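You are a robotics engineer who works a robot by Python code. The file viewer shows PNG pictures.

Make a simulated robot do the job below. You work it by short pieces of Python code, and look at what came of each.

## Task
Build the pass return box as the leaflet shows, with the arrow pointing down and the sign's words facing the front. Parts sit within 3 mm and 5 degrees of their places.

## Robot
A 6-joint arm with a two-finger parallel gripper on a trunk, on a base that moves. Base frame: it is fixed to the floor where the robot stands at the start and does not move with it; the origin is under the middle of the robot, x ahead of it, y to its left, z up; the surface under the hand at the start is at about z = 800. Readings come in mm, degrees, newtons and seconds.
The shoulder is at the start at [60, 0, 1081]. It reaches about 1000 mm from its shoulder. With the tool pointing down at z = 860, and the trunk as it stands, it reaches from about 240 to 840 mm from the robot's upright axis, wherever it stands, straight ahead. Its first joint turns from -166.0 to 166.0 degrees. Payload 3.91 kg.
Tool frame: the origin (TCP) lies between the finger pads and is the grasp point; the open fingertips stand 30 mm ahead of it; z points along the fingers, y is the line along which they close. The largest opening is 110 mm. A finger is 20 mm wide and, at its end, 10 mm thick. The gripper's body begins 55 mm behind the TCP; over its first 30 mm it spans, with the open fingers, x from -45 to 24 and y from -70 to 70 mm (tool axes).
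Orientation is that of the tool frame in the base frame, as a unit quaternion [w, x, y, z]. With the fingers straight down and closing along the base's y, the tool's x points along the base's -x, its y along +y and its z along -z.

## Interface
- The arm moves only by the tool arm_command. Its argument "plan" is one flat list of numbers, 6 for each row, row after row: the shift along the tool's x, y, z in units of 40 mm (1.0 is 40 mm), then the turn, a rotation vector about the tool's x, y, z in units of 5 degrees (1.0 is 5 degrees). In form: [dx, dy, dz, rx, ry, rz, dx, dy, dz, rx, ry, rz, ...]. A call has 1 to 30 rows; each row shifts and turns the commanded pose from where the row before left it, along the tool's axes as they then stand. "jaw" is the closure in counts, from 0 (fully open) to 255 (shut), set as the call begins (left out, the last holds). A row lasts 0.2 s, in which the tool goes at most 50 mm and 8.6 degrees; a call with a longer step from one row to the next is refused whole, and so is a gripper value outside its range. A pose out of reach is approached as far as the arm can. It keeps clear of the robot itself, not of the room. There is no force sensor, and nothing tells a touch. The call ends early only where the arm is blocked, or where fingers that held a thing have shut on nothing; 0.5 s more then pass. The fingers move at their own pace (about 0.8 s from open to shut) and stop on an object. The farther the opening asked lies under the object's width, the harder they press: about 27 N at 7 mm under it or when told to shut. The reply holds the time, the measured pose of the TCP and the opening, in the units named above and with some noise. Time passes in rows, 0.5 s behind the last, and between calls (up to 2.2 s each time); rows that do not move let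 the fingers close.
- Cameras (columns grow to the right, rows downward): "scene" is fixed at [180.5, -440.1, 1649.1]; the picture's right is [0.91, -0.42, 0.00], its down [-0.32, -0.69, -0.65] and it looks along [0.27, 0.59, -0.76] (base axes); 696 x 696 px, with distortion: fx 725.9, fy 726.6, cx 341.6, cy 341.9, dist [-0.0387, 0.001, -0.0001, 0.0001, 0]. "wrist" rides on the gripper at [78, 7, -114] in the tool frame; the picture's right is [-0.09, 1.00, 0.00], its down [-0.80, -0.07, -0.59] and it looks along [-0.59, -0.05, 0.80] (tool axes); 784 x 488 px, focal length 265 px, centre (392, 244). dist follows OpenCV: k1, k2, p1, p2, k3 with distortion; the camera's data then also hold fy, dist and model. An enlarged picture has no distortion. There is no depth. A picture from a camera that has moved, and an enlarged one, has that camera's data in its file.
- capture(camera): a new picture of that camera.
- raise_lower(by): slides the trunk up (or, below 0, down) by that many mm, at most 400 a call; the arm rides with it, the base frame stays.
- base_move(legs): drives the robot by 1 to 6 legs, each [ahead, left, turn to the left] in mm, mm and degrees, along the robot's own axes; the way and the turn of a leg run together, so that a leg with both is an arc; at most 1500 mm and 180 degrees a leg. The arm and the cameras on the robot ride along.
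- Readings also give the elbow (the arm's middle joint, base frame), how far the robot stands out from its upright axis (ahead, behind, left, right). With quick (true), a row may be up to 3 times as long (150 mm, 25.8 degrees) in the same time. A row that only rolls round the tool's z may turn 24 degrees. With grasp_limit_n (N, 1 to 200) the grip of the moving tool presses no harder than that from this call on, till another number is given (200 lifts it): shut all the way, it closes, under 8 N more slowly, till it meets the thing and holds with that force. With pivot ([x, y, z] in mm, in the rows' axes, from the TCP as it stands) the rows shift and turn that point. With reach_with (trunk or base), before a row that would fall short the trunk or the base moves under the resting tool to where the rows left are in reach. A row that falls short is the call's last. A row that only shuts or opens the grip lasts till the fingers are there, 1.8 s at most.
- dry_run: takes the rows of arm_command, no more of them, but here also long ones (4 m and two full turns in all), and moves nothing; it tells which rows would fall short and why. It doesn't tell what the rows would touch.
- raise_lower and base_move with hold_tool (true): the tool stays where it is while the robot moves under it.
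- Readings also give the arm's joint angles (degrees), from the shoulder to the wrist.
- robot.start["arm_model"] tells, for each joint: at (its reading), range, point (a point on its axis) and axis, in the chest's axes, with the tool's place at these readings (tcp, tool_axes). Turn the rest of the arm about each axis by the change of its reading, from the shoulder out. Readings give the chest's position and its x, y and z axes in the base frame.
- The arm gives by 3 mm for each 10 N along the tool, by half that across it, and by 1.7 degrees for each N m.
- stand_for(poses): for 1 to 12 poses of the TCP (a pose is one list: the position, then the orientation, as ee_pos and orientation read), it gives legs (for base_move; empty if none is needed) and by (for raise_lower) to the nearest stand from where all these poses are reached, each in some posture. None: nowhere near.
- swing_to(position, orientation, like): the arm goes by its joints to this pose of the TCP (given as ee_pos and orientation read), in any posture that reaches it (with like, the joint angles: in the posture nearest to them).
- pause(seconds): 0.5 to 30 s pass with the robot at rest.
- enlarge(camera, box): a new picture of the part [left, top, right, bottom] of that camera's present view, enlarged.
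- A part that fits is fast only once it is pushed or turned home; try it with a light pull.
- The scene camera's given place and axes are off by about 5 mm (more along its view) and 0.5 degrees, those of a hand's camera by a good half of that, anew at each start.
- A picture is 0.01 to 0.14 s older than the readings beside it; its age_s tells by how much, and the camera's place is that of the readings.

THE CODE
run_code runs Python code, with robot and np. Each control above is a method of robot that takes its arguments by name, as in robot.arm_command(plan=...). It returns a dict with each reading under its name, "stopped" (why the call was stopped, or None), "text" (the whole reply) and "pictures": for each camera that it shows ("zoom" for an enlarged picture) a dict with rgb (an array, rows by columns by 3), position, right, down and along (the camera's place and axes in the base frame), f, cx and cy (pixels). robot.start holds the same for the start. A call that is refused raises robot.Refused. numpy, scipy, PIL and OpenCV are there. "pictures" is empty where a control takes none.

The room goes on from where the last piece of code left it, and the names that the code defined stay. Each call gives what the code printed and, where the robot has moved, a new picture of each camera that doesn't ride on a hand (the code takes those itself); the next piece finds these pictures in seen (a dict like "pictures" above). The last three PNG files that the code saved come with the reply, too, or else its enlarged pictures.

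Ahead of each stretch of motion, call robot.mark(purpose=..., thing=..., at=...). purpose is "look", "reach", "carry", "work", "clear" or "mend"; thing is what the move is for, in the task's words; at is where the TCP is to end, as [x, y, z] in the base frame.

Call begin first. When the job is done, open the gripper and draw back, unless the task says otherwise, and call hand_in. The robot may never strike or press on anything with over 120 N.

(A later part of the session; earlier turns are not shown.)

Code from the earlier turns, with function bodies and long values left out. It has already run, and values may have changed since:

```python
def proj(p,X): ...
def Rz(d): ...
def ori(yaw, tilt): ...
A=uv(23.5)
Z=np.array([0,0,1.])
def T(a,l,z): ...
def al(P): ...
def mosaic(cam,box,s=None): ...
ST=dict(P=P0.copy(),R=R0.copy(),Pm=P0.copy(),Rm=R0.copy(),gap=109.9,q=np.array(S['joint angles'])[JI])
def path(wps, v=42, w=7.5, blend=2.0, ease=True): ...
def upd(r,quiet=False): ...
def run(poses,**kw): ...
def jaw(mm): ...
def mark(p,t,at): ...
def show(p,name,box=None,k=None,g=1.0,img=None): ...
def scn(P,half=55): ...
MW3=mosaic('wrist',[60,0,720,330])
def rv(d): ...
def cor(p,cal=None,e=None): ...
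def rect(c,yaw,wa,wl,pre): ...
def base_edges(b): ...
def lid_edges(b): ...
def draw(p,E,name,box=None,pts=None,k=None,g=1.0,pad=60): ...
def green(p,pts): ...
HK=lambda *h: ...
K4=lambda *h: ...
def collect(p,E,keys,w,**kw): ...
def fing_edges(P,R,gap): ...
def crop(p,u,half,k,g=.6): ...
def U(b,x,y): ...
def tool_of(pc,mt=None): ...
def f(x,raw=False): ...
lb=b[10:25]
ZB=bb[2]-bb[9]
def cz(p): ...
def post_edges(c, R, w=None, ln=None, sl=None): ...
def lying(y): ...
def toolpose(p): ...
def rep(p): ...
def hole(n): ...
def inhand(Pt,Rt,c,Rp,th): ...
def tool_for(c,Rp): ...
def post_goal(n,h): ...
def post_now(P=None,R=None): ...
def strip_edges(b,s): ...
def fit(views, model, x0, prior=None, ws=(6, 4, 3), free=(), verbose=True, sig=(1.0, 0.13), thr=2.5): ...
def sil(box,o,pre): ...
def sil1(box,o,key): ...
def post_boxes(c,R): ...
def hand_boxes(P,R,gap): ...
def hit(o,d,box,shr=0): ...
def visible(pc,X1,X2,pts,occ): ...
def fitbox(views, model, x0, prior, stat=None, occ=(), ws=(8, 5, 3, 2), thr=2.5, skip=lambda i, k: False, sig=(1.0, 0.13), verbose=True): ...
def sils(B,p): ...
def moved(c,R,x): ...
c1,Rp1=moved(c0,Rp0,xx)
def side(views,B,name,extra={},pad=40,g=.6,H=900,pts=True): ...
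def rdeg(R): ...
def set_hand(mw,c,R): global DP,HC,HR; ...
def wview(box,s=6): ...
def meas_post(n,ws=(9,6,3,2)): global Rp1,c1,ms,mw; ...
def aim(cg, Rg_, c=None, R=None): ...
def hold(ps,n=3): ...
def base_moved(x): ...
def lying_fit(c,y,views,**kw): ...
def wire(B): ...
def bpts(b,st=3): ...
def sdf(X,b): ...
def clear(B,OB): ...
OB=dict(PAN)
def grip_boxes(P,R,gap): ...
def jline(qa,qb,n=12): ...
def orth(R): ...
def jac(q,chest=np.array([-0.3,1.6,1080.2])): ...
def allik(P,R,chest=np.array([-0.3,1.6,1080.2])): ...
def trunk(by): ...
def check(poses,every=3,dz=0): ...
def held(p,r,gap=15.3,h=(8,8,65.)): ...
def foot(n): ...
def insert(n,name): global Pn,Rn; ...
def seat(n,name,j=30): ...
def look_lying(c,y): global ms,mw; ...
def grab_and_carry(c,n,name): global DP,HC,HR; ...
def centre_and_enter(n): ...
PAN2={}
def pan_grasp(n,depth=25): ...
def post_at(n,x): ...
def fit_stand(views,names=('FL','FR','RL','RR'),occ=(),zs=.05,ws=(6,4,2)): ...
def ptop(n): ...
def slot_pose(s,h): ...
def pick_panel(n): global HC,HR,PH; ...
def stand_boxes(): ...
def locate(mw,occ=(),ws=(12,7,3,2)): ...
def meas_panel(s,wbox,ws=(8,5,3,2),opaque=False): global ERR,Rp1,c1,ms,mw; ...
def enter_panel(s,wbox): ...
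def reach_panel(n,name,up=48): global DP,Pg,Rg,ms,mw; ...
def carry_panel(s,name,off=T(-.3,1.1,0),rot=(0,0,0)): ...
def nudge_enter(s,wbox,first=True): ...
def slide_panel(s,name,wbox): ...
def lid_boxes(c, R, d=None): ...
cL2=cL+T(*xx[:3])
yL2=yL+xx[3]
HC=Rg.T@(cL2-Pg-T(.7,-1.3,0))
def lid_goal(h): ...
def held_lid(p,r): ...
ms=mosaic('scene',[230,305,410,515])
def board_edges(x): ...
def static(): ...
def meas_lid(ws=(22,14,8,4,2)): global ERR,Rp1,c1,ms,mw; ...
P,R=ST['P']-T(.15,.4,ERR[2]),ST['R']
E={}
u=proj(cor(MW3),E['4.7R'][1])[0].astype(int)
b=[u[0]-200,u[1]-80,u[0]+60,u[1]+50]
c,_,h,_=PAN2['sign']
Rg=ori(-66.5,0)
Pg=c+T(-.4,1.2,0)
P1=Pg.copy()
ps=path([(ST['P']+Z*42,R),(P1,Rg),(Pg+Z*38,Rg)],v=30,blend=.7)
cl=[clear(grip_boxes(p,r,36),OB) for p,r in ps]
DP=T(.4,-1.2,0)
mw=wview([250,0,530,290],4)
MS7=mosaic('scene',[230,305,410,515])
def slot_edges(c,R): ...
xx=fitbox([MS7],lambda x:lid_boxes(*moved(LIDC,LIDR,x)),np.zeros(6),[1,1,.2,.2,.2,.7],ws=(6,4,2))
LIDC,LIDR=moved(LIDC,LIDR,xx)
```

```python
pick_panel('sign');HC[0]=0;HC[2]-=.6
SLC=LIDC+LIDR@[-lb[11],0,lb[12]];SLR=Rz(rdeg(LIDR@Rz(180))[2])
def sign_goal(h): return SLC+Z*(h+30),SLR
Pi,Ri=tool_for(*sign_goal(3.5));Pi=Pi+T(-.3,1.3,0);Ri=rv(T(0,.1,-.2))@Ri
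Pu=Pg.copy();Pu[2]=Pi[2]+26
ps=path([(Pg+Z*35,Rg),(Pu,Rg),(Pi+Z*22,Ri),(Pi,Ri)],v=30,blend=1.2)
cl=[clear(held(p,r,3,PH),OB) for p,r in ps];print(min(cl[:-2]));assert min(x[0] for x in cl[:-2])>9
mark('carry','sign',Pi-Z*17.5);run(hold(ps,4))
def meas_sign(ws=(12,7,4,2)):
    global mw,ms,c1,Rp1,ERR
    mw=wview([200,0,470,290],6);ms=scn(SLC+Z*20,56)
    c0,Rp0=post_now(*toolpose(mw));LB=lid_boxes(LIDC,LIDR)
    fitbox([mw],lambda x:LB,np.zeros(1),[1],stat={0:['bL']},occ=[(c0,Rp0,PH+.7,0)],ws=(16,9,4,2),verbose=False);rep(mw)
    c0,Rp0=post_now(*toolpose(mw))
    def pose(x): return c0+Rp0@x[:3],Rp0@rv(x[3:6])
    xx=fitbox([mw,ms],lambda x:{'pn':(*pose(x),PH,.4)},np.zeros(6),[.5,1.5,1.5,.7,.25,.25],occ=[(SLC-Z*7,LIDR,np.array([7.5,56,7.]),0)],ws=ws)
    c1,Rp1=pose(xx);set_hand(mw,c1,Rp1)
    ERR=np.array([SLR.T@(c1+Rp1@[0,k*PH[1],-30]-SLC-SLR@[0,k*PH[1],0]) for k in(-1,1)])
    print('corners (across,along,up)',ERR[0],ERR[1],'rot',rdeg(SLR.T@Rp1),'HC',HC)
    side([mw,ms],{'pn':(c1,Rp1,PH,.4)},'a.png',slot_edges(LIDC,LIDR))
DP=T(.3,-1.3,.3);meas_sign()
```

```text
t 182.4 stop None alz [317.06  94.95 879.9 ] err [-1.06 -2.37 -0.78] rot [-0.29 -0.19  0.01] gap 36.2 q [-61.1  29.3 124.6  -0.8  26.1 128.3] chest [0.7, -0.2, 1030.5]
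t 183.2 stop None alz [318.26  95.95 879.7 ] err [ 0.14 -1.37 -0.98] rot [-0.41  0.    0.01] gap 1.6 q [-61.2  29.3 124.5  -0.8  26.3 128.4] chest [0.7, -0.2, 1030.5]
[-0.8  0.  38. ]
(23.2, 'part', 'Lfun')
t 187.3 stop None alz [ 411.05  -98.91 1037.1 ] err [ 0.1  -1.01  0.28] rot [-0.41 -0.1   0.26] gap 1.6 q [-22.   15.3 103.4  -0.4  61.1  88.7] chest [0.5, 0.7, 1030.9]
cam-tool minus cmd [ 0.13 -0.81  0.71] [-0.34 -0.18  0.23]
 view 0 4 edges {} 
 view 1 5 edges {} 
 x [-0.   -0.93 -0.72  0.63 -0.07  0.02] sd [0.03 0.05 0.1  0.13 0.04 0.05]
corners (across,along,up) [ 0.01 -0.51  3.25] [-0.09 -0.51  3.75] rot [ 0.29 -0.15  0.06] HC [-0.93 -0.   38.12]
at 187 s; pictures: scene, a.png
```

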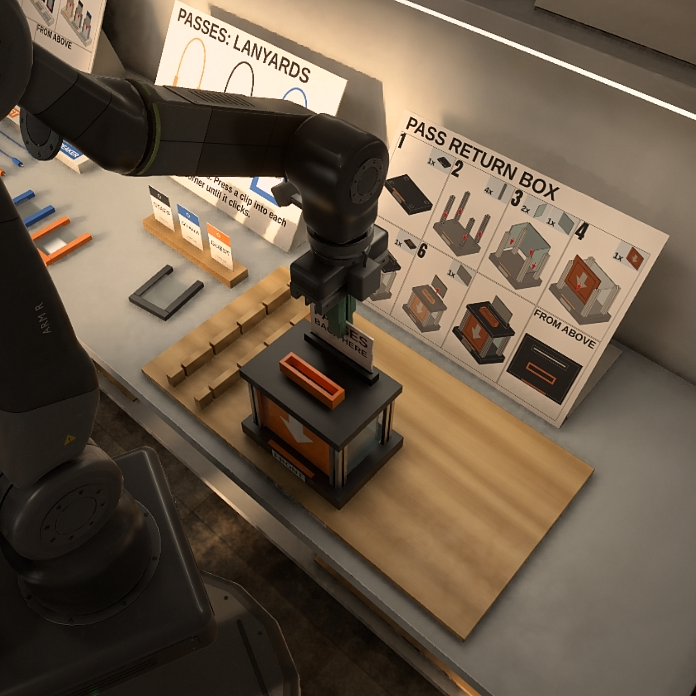

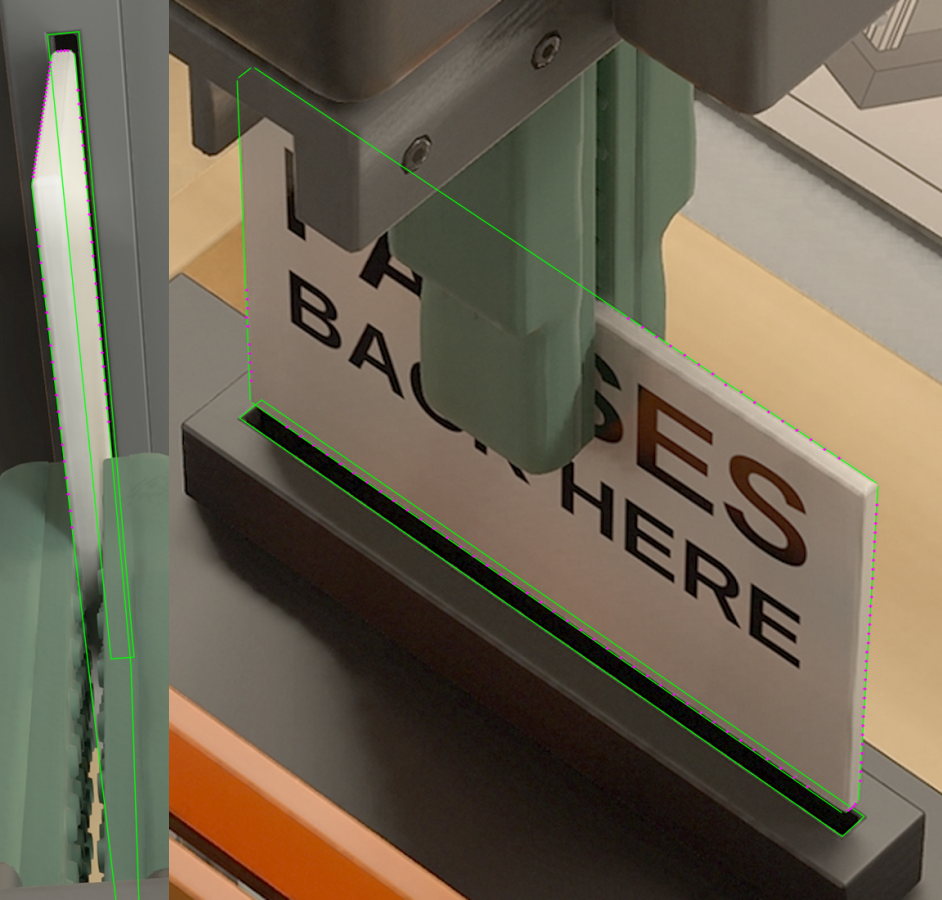

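```python
run(hold([(ST['P']+T(0,.3,-2.2),ST['R'])],3));meas_sign()
e=ERR.mean(0)
if abs(ERR[:,0]).max()<.8 and abs(e[1])<1.2:
    P,R=ST['P']-SLR@(e*[.6,.6,1]),ST['R']
    run(hold([(P+Z*h,R) for h in (1.1,.8,.2,-.7,-1.8,-3)],2));meas_sign()
```

```text
t 188.2 stop None alz [ 411.17  -98.64 1034.6 ] err [ 0.22 -1.03 -0.02] rot [-0.41 -0.1   0.26] gap 1.6 q [-22.1  15.5 103.6  -0.4  60.8  88.9] chest [0.5, 0.7, 1030.9]
cam-tool minus cmd [ 0.18 -0.08  0.75] [-0.34 -0.2   0.26]
 view 0 4 edges {} 
 view 1 5 edges {} 
 x [ 0.03 -0.05  0.06  0.06  0.    0.05] sd [0.03 0.05 0.11 0.14 0.04 0.05]
corners (across,along,up) [0.19 0.49 1.09] [-0.05  0.49  1.7 ] rot [ 0.35 -0.17  0.13] HC [-0.98  0.03 38.07]
t 189.9 stop None alz [ 411.73  -99.86 1030.5 ] err [ 0.82 -1.96  0.28] rot [-0.35 -0.19  0.32] gap 1.6 q [-22.   15.9 103.8  -0.4  60.1  88.7] chest [0.5, 0.7, 1030.9]
cam-tool minus cmd [ 0.58 -0.55  1.3 ] [-0.41 -0.15  0.24]
 view 0 2 edges {} 
 view 1 3 edges {} 
 x [-0.1  -0.33 -0.17 -0.39  0.12 -0.01] sd [0.09 0.12 0.15 0.22 0.11 0.07]
corners (across,along,up) [ 0.3  -0.88 -2.53] [ 0.12 -0.88 -2.71] rot [-0.11  0.01  0.1 ] HC [-1.3  -0.07 38.24]
at 190 s; pictures: scene, a.png
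```

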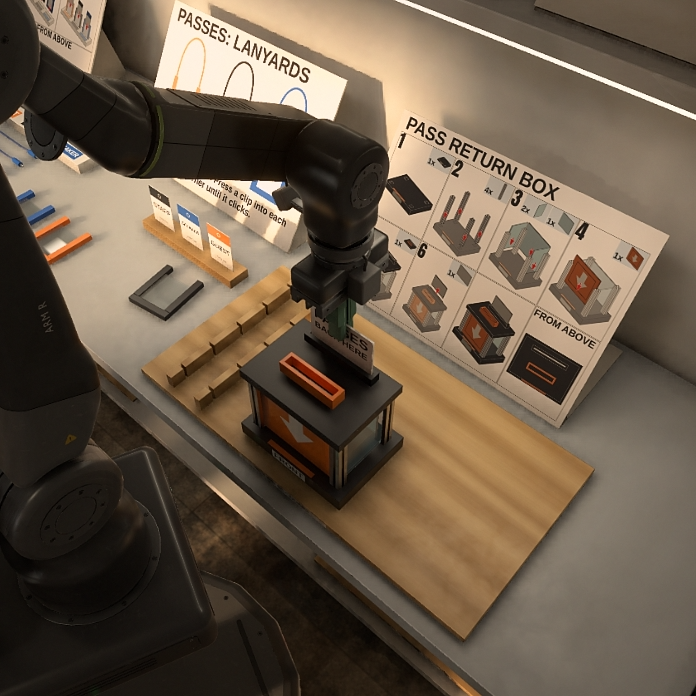

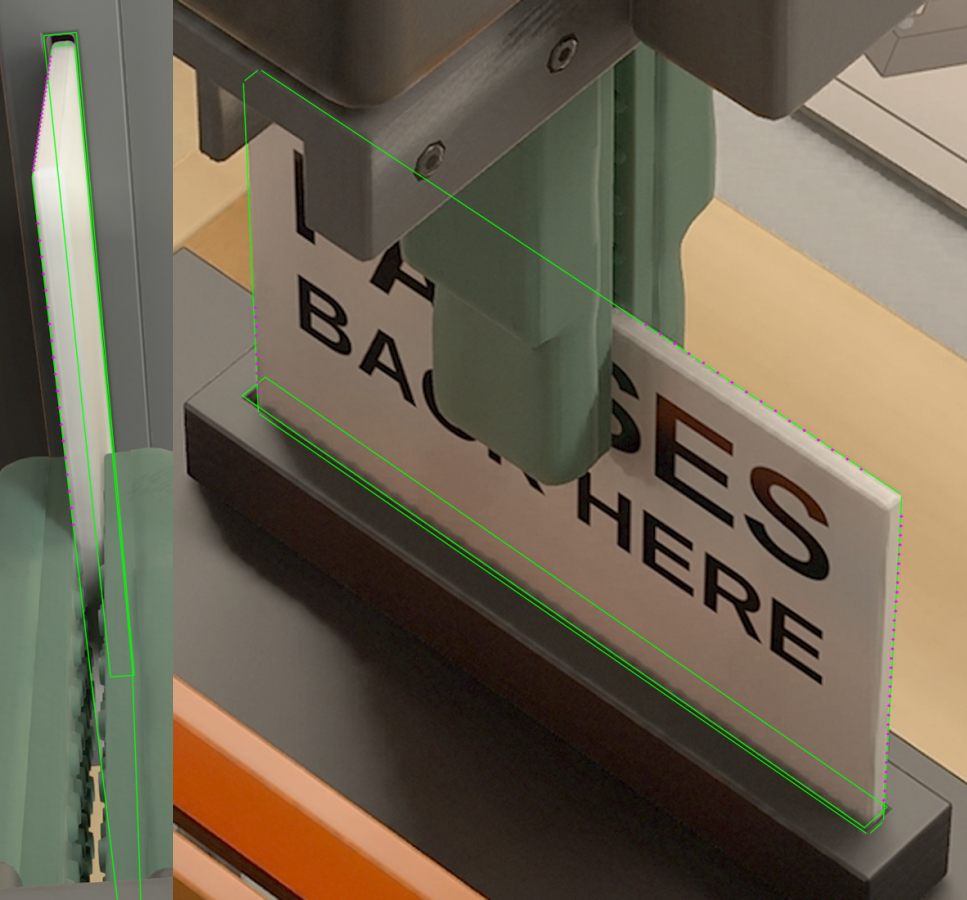

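```python
e=ERR.mean(0);P,R=ST['P']-SLR@(e*[.6,.6,1]),ST['R']
mark('work','sign',P-Z*14)
run(hold([(P+Z*h,R) for h in (-5,-8,-11,-13.5,-15.5,-17.5)],2));DP=DP+Z*3.5;meas_sign()
```

```text
t 191.7 stop None alz [ 412.21  -98.76 1018.8 ] err [ 1.42 -1.39  3.46] rot [-0.32 -0.45  0.16] gap 1.6 q [-22.   17.  104.9  -0.4  57.8  88.7] chest [-0.0, 0.6, 1031.0]
cam-tool minus cmd [ 0.58 -0.8   4.54] [-0.34 -0.3   0.19]
 view 0 2 edges {} 
 view 1 2 edges {} 
 x [ 0.03  0.32  0.28  0.09 -0.05 -0.05] sd [0.11 0.16 0.15 0.29 0.13 0.08]
corners (across,along,up) [  0.31  -0.16 -14.03] [  0.3   -0.16 -13.94] rot [ 0.05 -0.19  0.  ] HC [-0.99 -0.04 37.95]
at 192 s; pictures: scene, a.png
```

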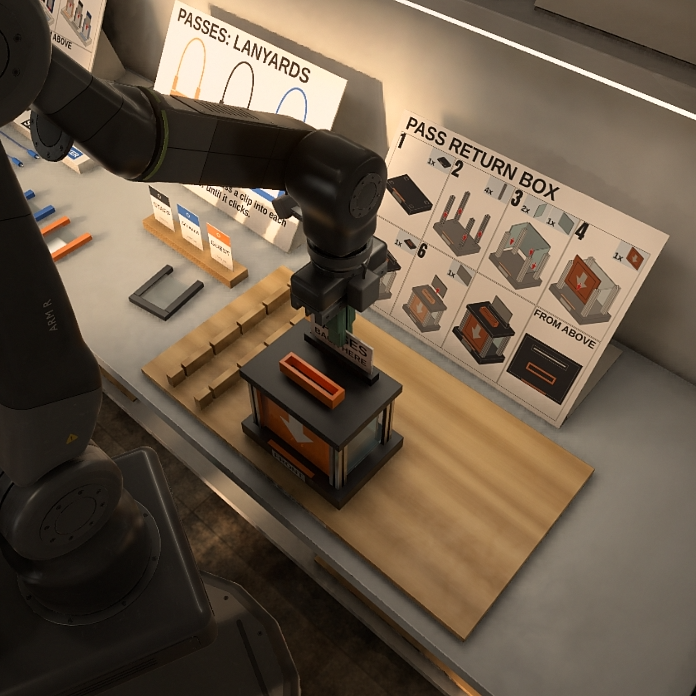

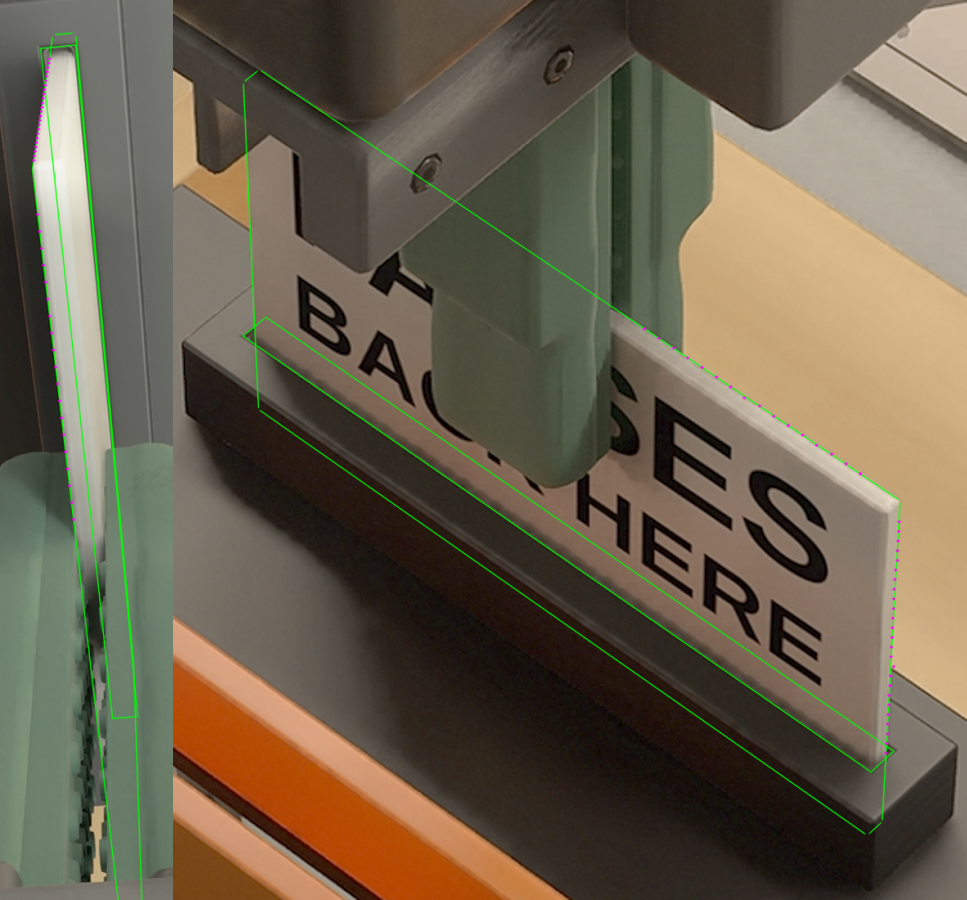

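```python
Pf=T(375,-20,1150)
mark('clear','sign',Pf)
run([(P+Z*h-A*.2,R) for h in (-15.5,-14.3,-14.3,-14.3)])
run([(ST['P'],R)],jaw=jaw(45))
run(hold(path([(ST['P']+Z*60,R),(Pf,R)],v=32,blend=.8),2),jaw=0)
MSF=mosaic('scene',[230,295,410,515]);DP=T(.4,-1,.4);mw=wview([220,0,560,290],6)
LB=lid_boxes(LIDC,LIDR);cs,Rs=sign_goal(-14)
fitbox([mw],lambda x:LB,np.zeros(1),[1],stat={0:['bL','uL']},occ=[(cs,Rs,PH+1,0)],ws=(12,7,4,2),verbose=False)
print('sign');xs=fitbox([MSF,mw],lambda x:{'pn':(*moved(cs,Rs,x),PH,.4)},np.zeros(6),[2,1,1,1,3,1],occ=[(SLC-Z*7,LIDR,np.array([7.5,56,7.]),0)],ws=(14,8,4,2))
print('lid');xl=fitbox([MSF],lambda x:lid_boxes(*moved(LIDC,LIDR,x)),np.zeros(6),[1,1,.2,.2,.2,.7],occ=[(cs,Rs,PH+1,0)],ws=(6,4,2))
print('base');fit([(MSF,K4('o')+['uF','uR','bR'])],base_moved,np.zeros(6),prior=[1,1,.1,.1,.1,1],ws=(5,3))
show(MSF,'a.png',g=.7);show(mw,'b.png',g=.8)
```

```text
t 192.5 stop None alz [ 412.46  -98.43 1018.8 ] err [ 1.87 -1.06  0.26] rot [-0.45 -0.25  0.26] gap 1.6 q [-22.1  17.  104.8  -0.4  58.1  88.8] chest [0.5, 0.7, 1030.9]
t 193.5 stop None alz [ 412.46  -98.43 1018.3 ] err [ 1.87 -1.06 -0.24] rot [-0.51 -0.16  0.26] gap 44.9 q [-22.1  17.1 104.8  -0.4  58.1  88.9] chest [0.5, 0.7, 1030.9]
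t 195.4 stop None alz [ 376.02  -20.98 1150.  ] err [ 1.02 -0.98  0.  ] rot [-0.32 -0.03  0.16] gap 110.1 q [-36.    2.2  97.1  -0.4  80.8 102.7] chest [0.1, 0.7, 1030.9]
sign
 view 0 4 edges {} 
 view 1 4 edges {} 
 x [ 1.05 -0.18 -0.35  0.05  2.27 -0.01] sd [0.05 0.06 0.11 0.18 0.14 0.05]
lid
 view 0 12 edges {} 
 x [ 0.05 -0.1  -0.05 -0.01 -0.05 -0.02] sd [0.1  0.1  0.17 0.07 0.1  0.06]
base
 view 0 {} 7 edges 
 x [ 0.   -0.1  -0.   -0.05 -0.05  0.01] sd [0.07 0.08 0.1  0.08 0.09 0.07]
at 195 s; pictures: scene, a.png, b.png
```

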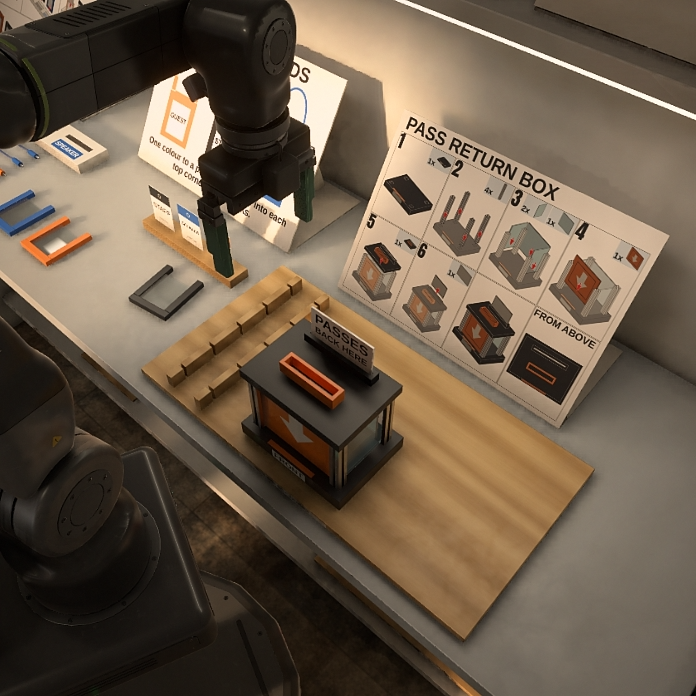

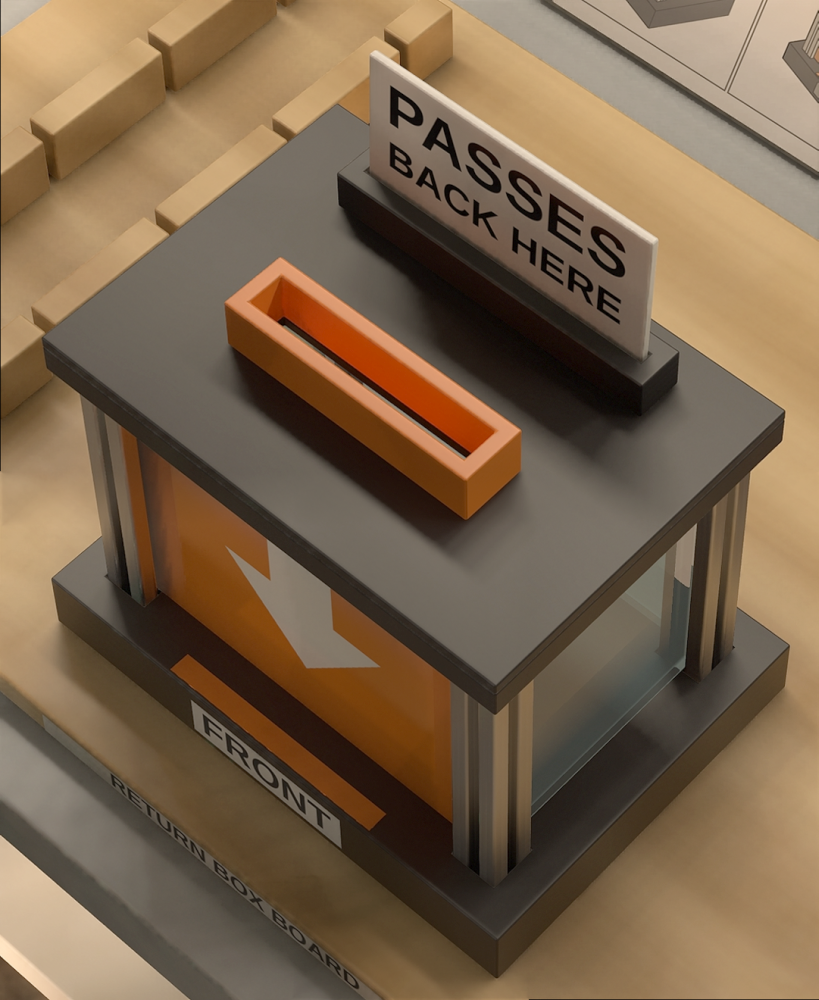

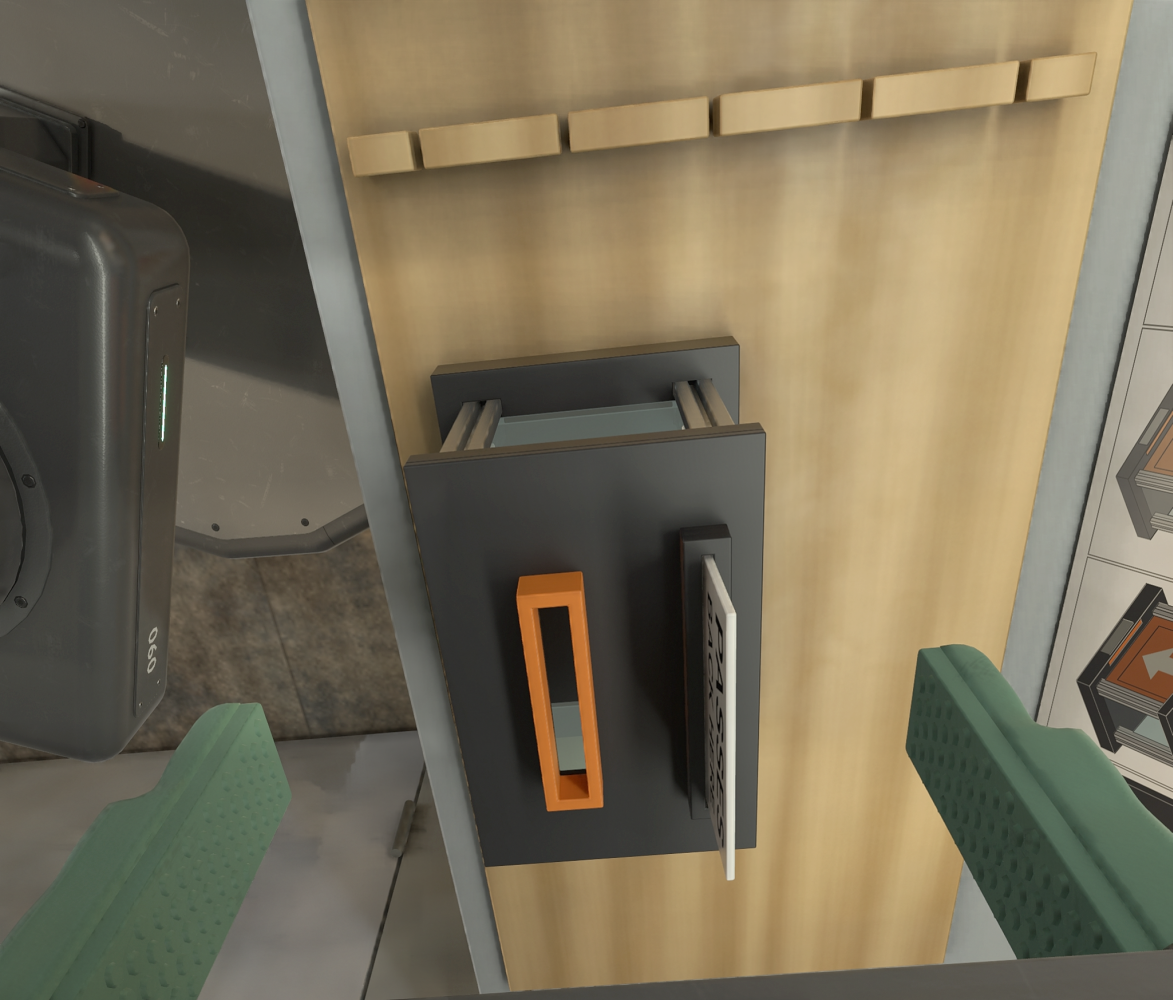

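```python
upd(robot.pause(seconds=2))
MSF=mosaic('scene',[230,295,410,515]);mw=wview([220,0,560,290],6)
fitbox([mw],lambda x:LB,np.zeros(1),[1],stat={0:['bL','uL']},occ=[(cs,Rs,PH+1,0)],ws=(12,7,4,2),verbose=False)
print('sign');xs=fitbox([MSF,mw],lambda x:{'pn':(*moved(cs,Rs,x),PH,.4)},xs*.5,[2,1,1,1,3,1],occ=[(SLC-Z*7,LIDR,np.array([7.5,56,7.]),0)],ws=(16,8,4,2))
side([MSF,mw],{'pn':(*moved(cs,Rs,xs),PH,.4)},'a.png',H=700)
```

```text
t 197.4 stop None alz [ 376.07  -21.11 1149.8 ] err [ 1.07 -1.11 -0.2 ] rot [-0.32 -0.03  0.16] gap 110.1 q [-36.    2.3  97.1  -0.4  80.8 102.6] chest [-0.0, 0.7, 1030.9]
sign
 view 0 4 edges {} 
 view 1 4 edges {} 
 x [ 1.04 -0.18 -0.35  0.06  2.26 -0.01] sd [0.05 0.06 0.11 0.18 0.14 0.05]
at 197 s; pictures: scene, a.png
```

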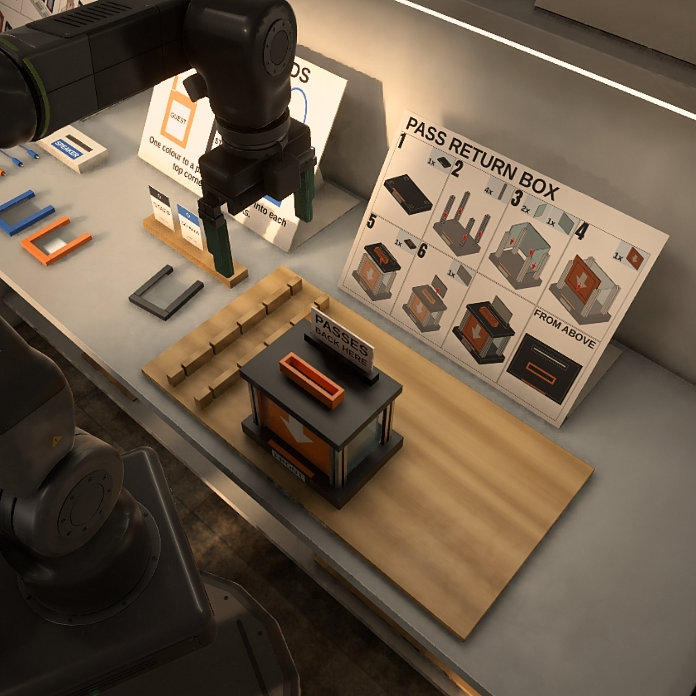

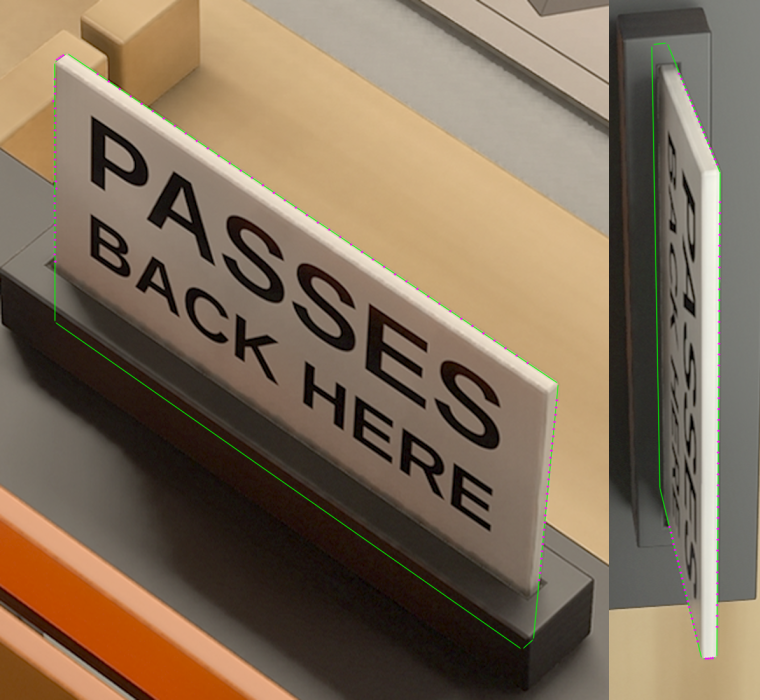

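Request:
hand_in()

```text
Handed in.
```

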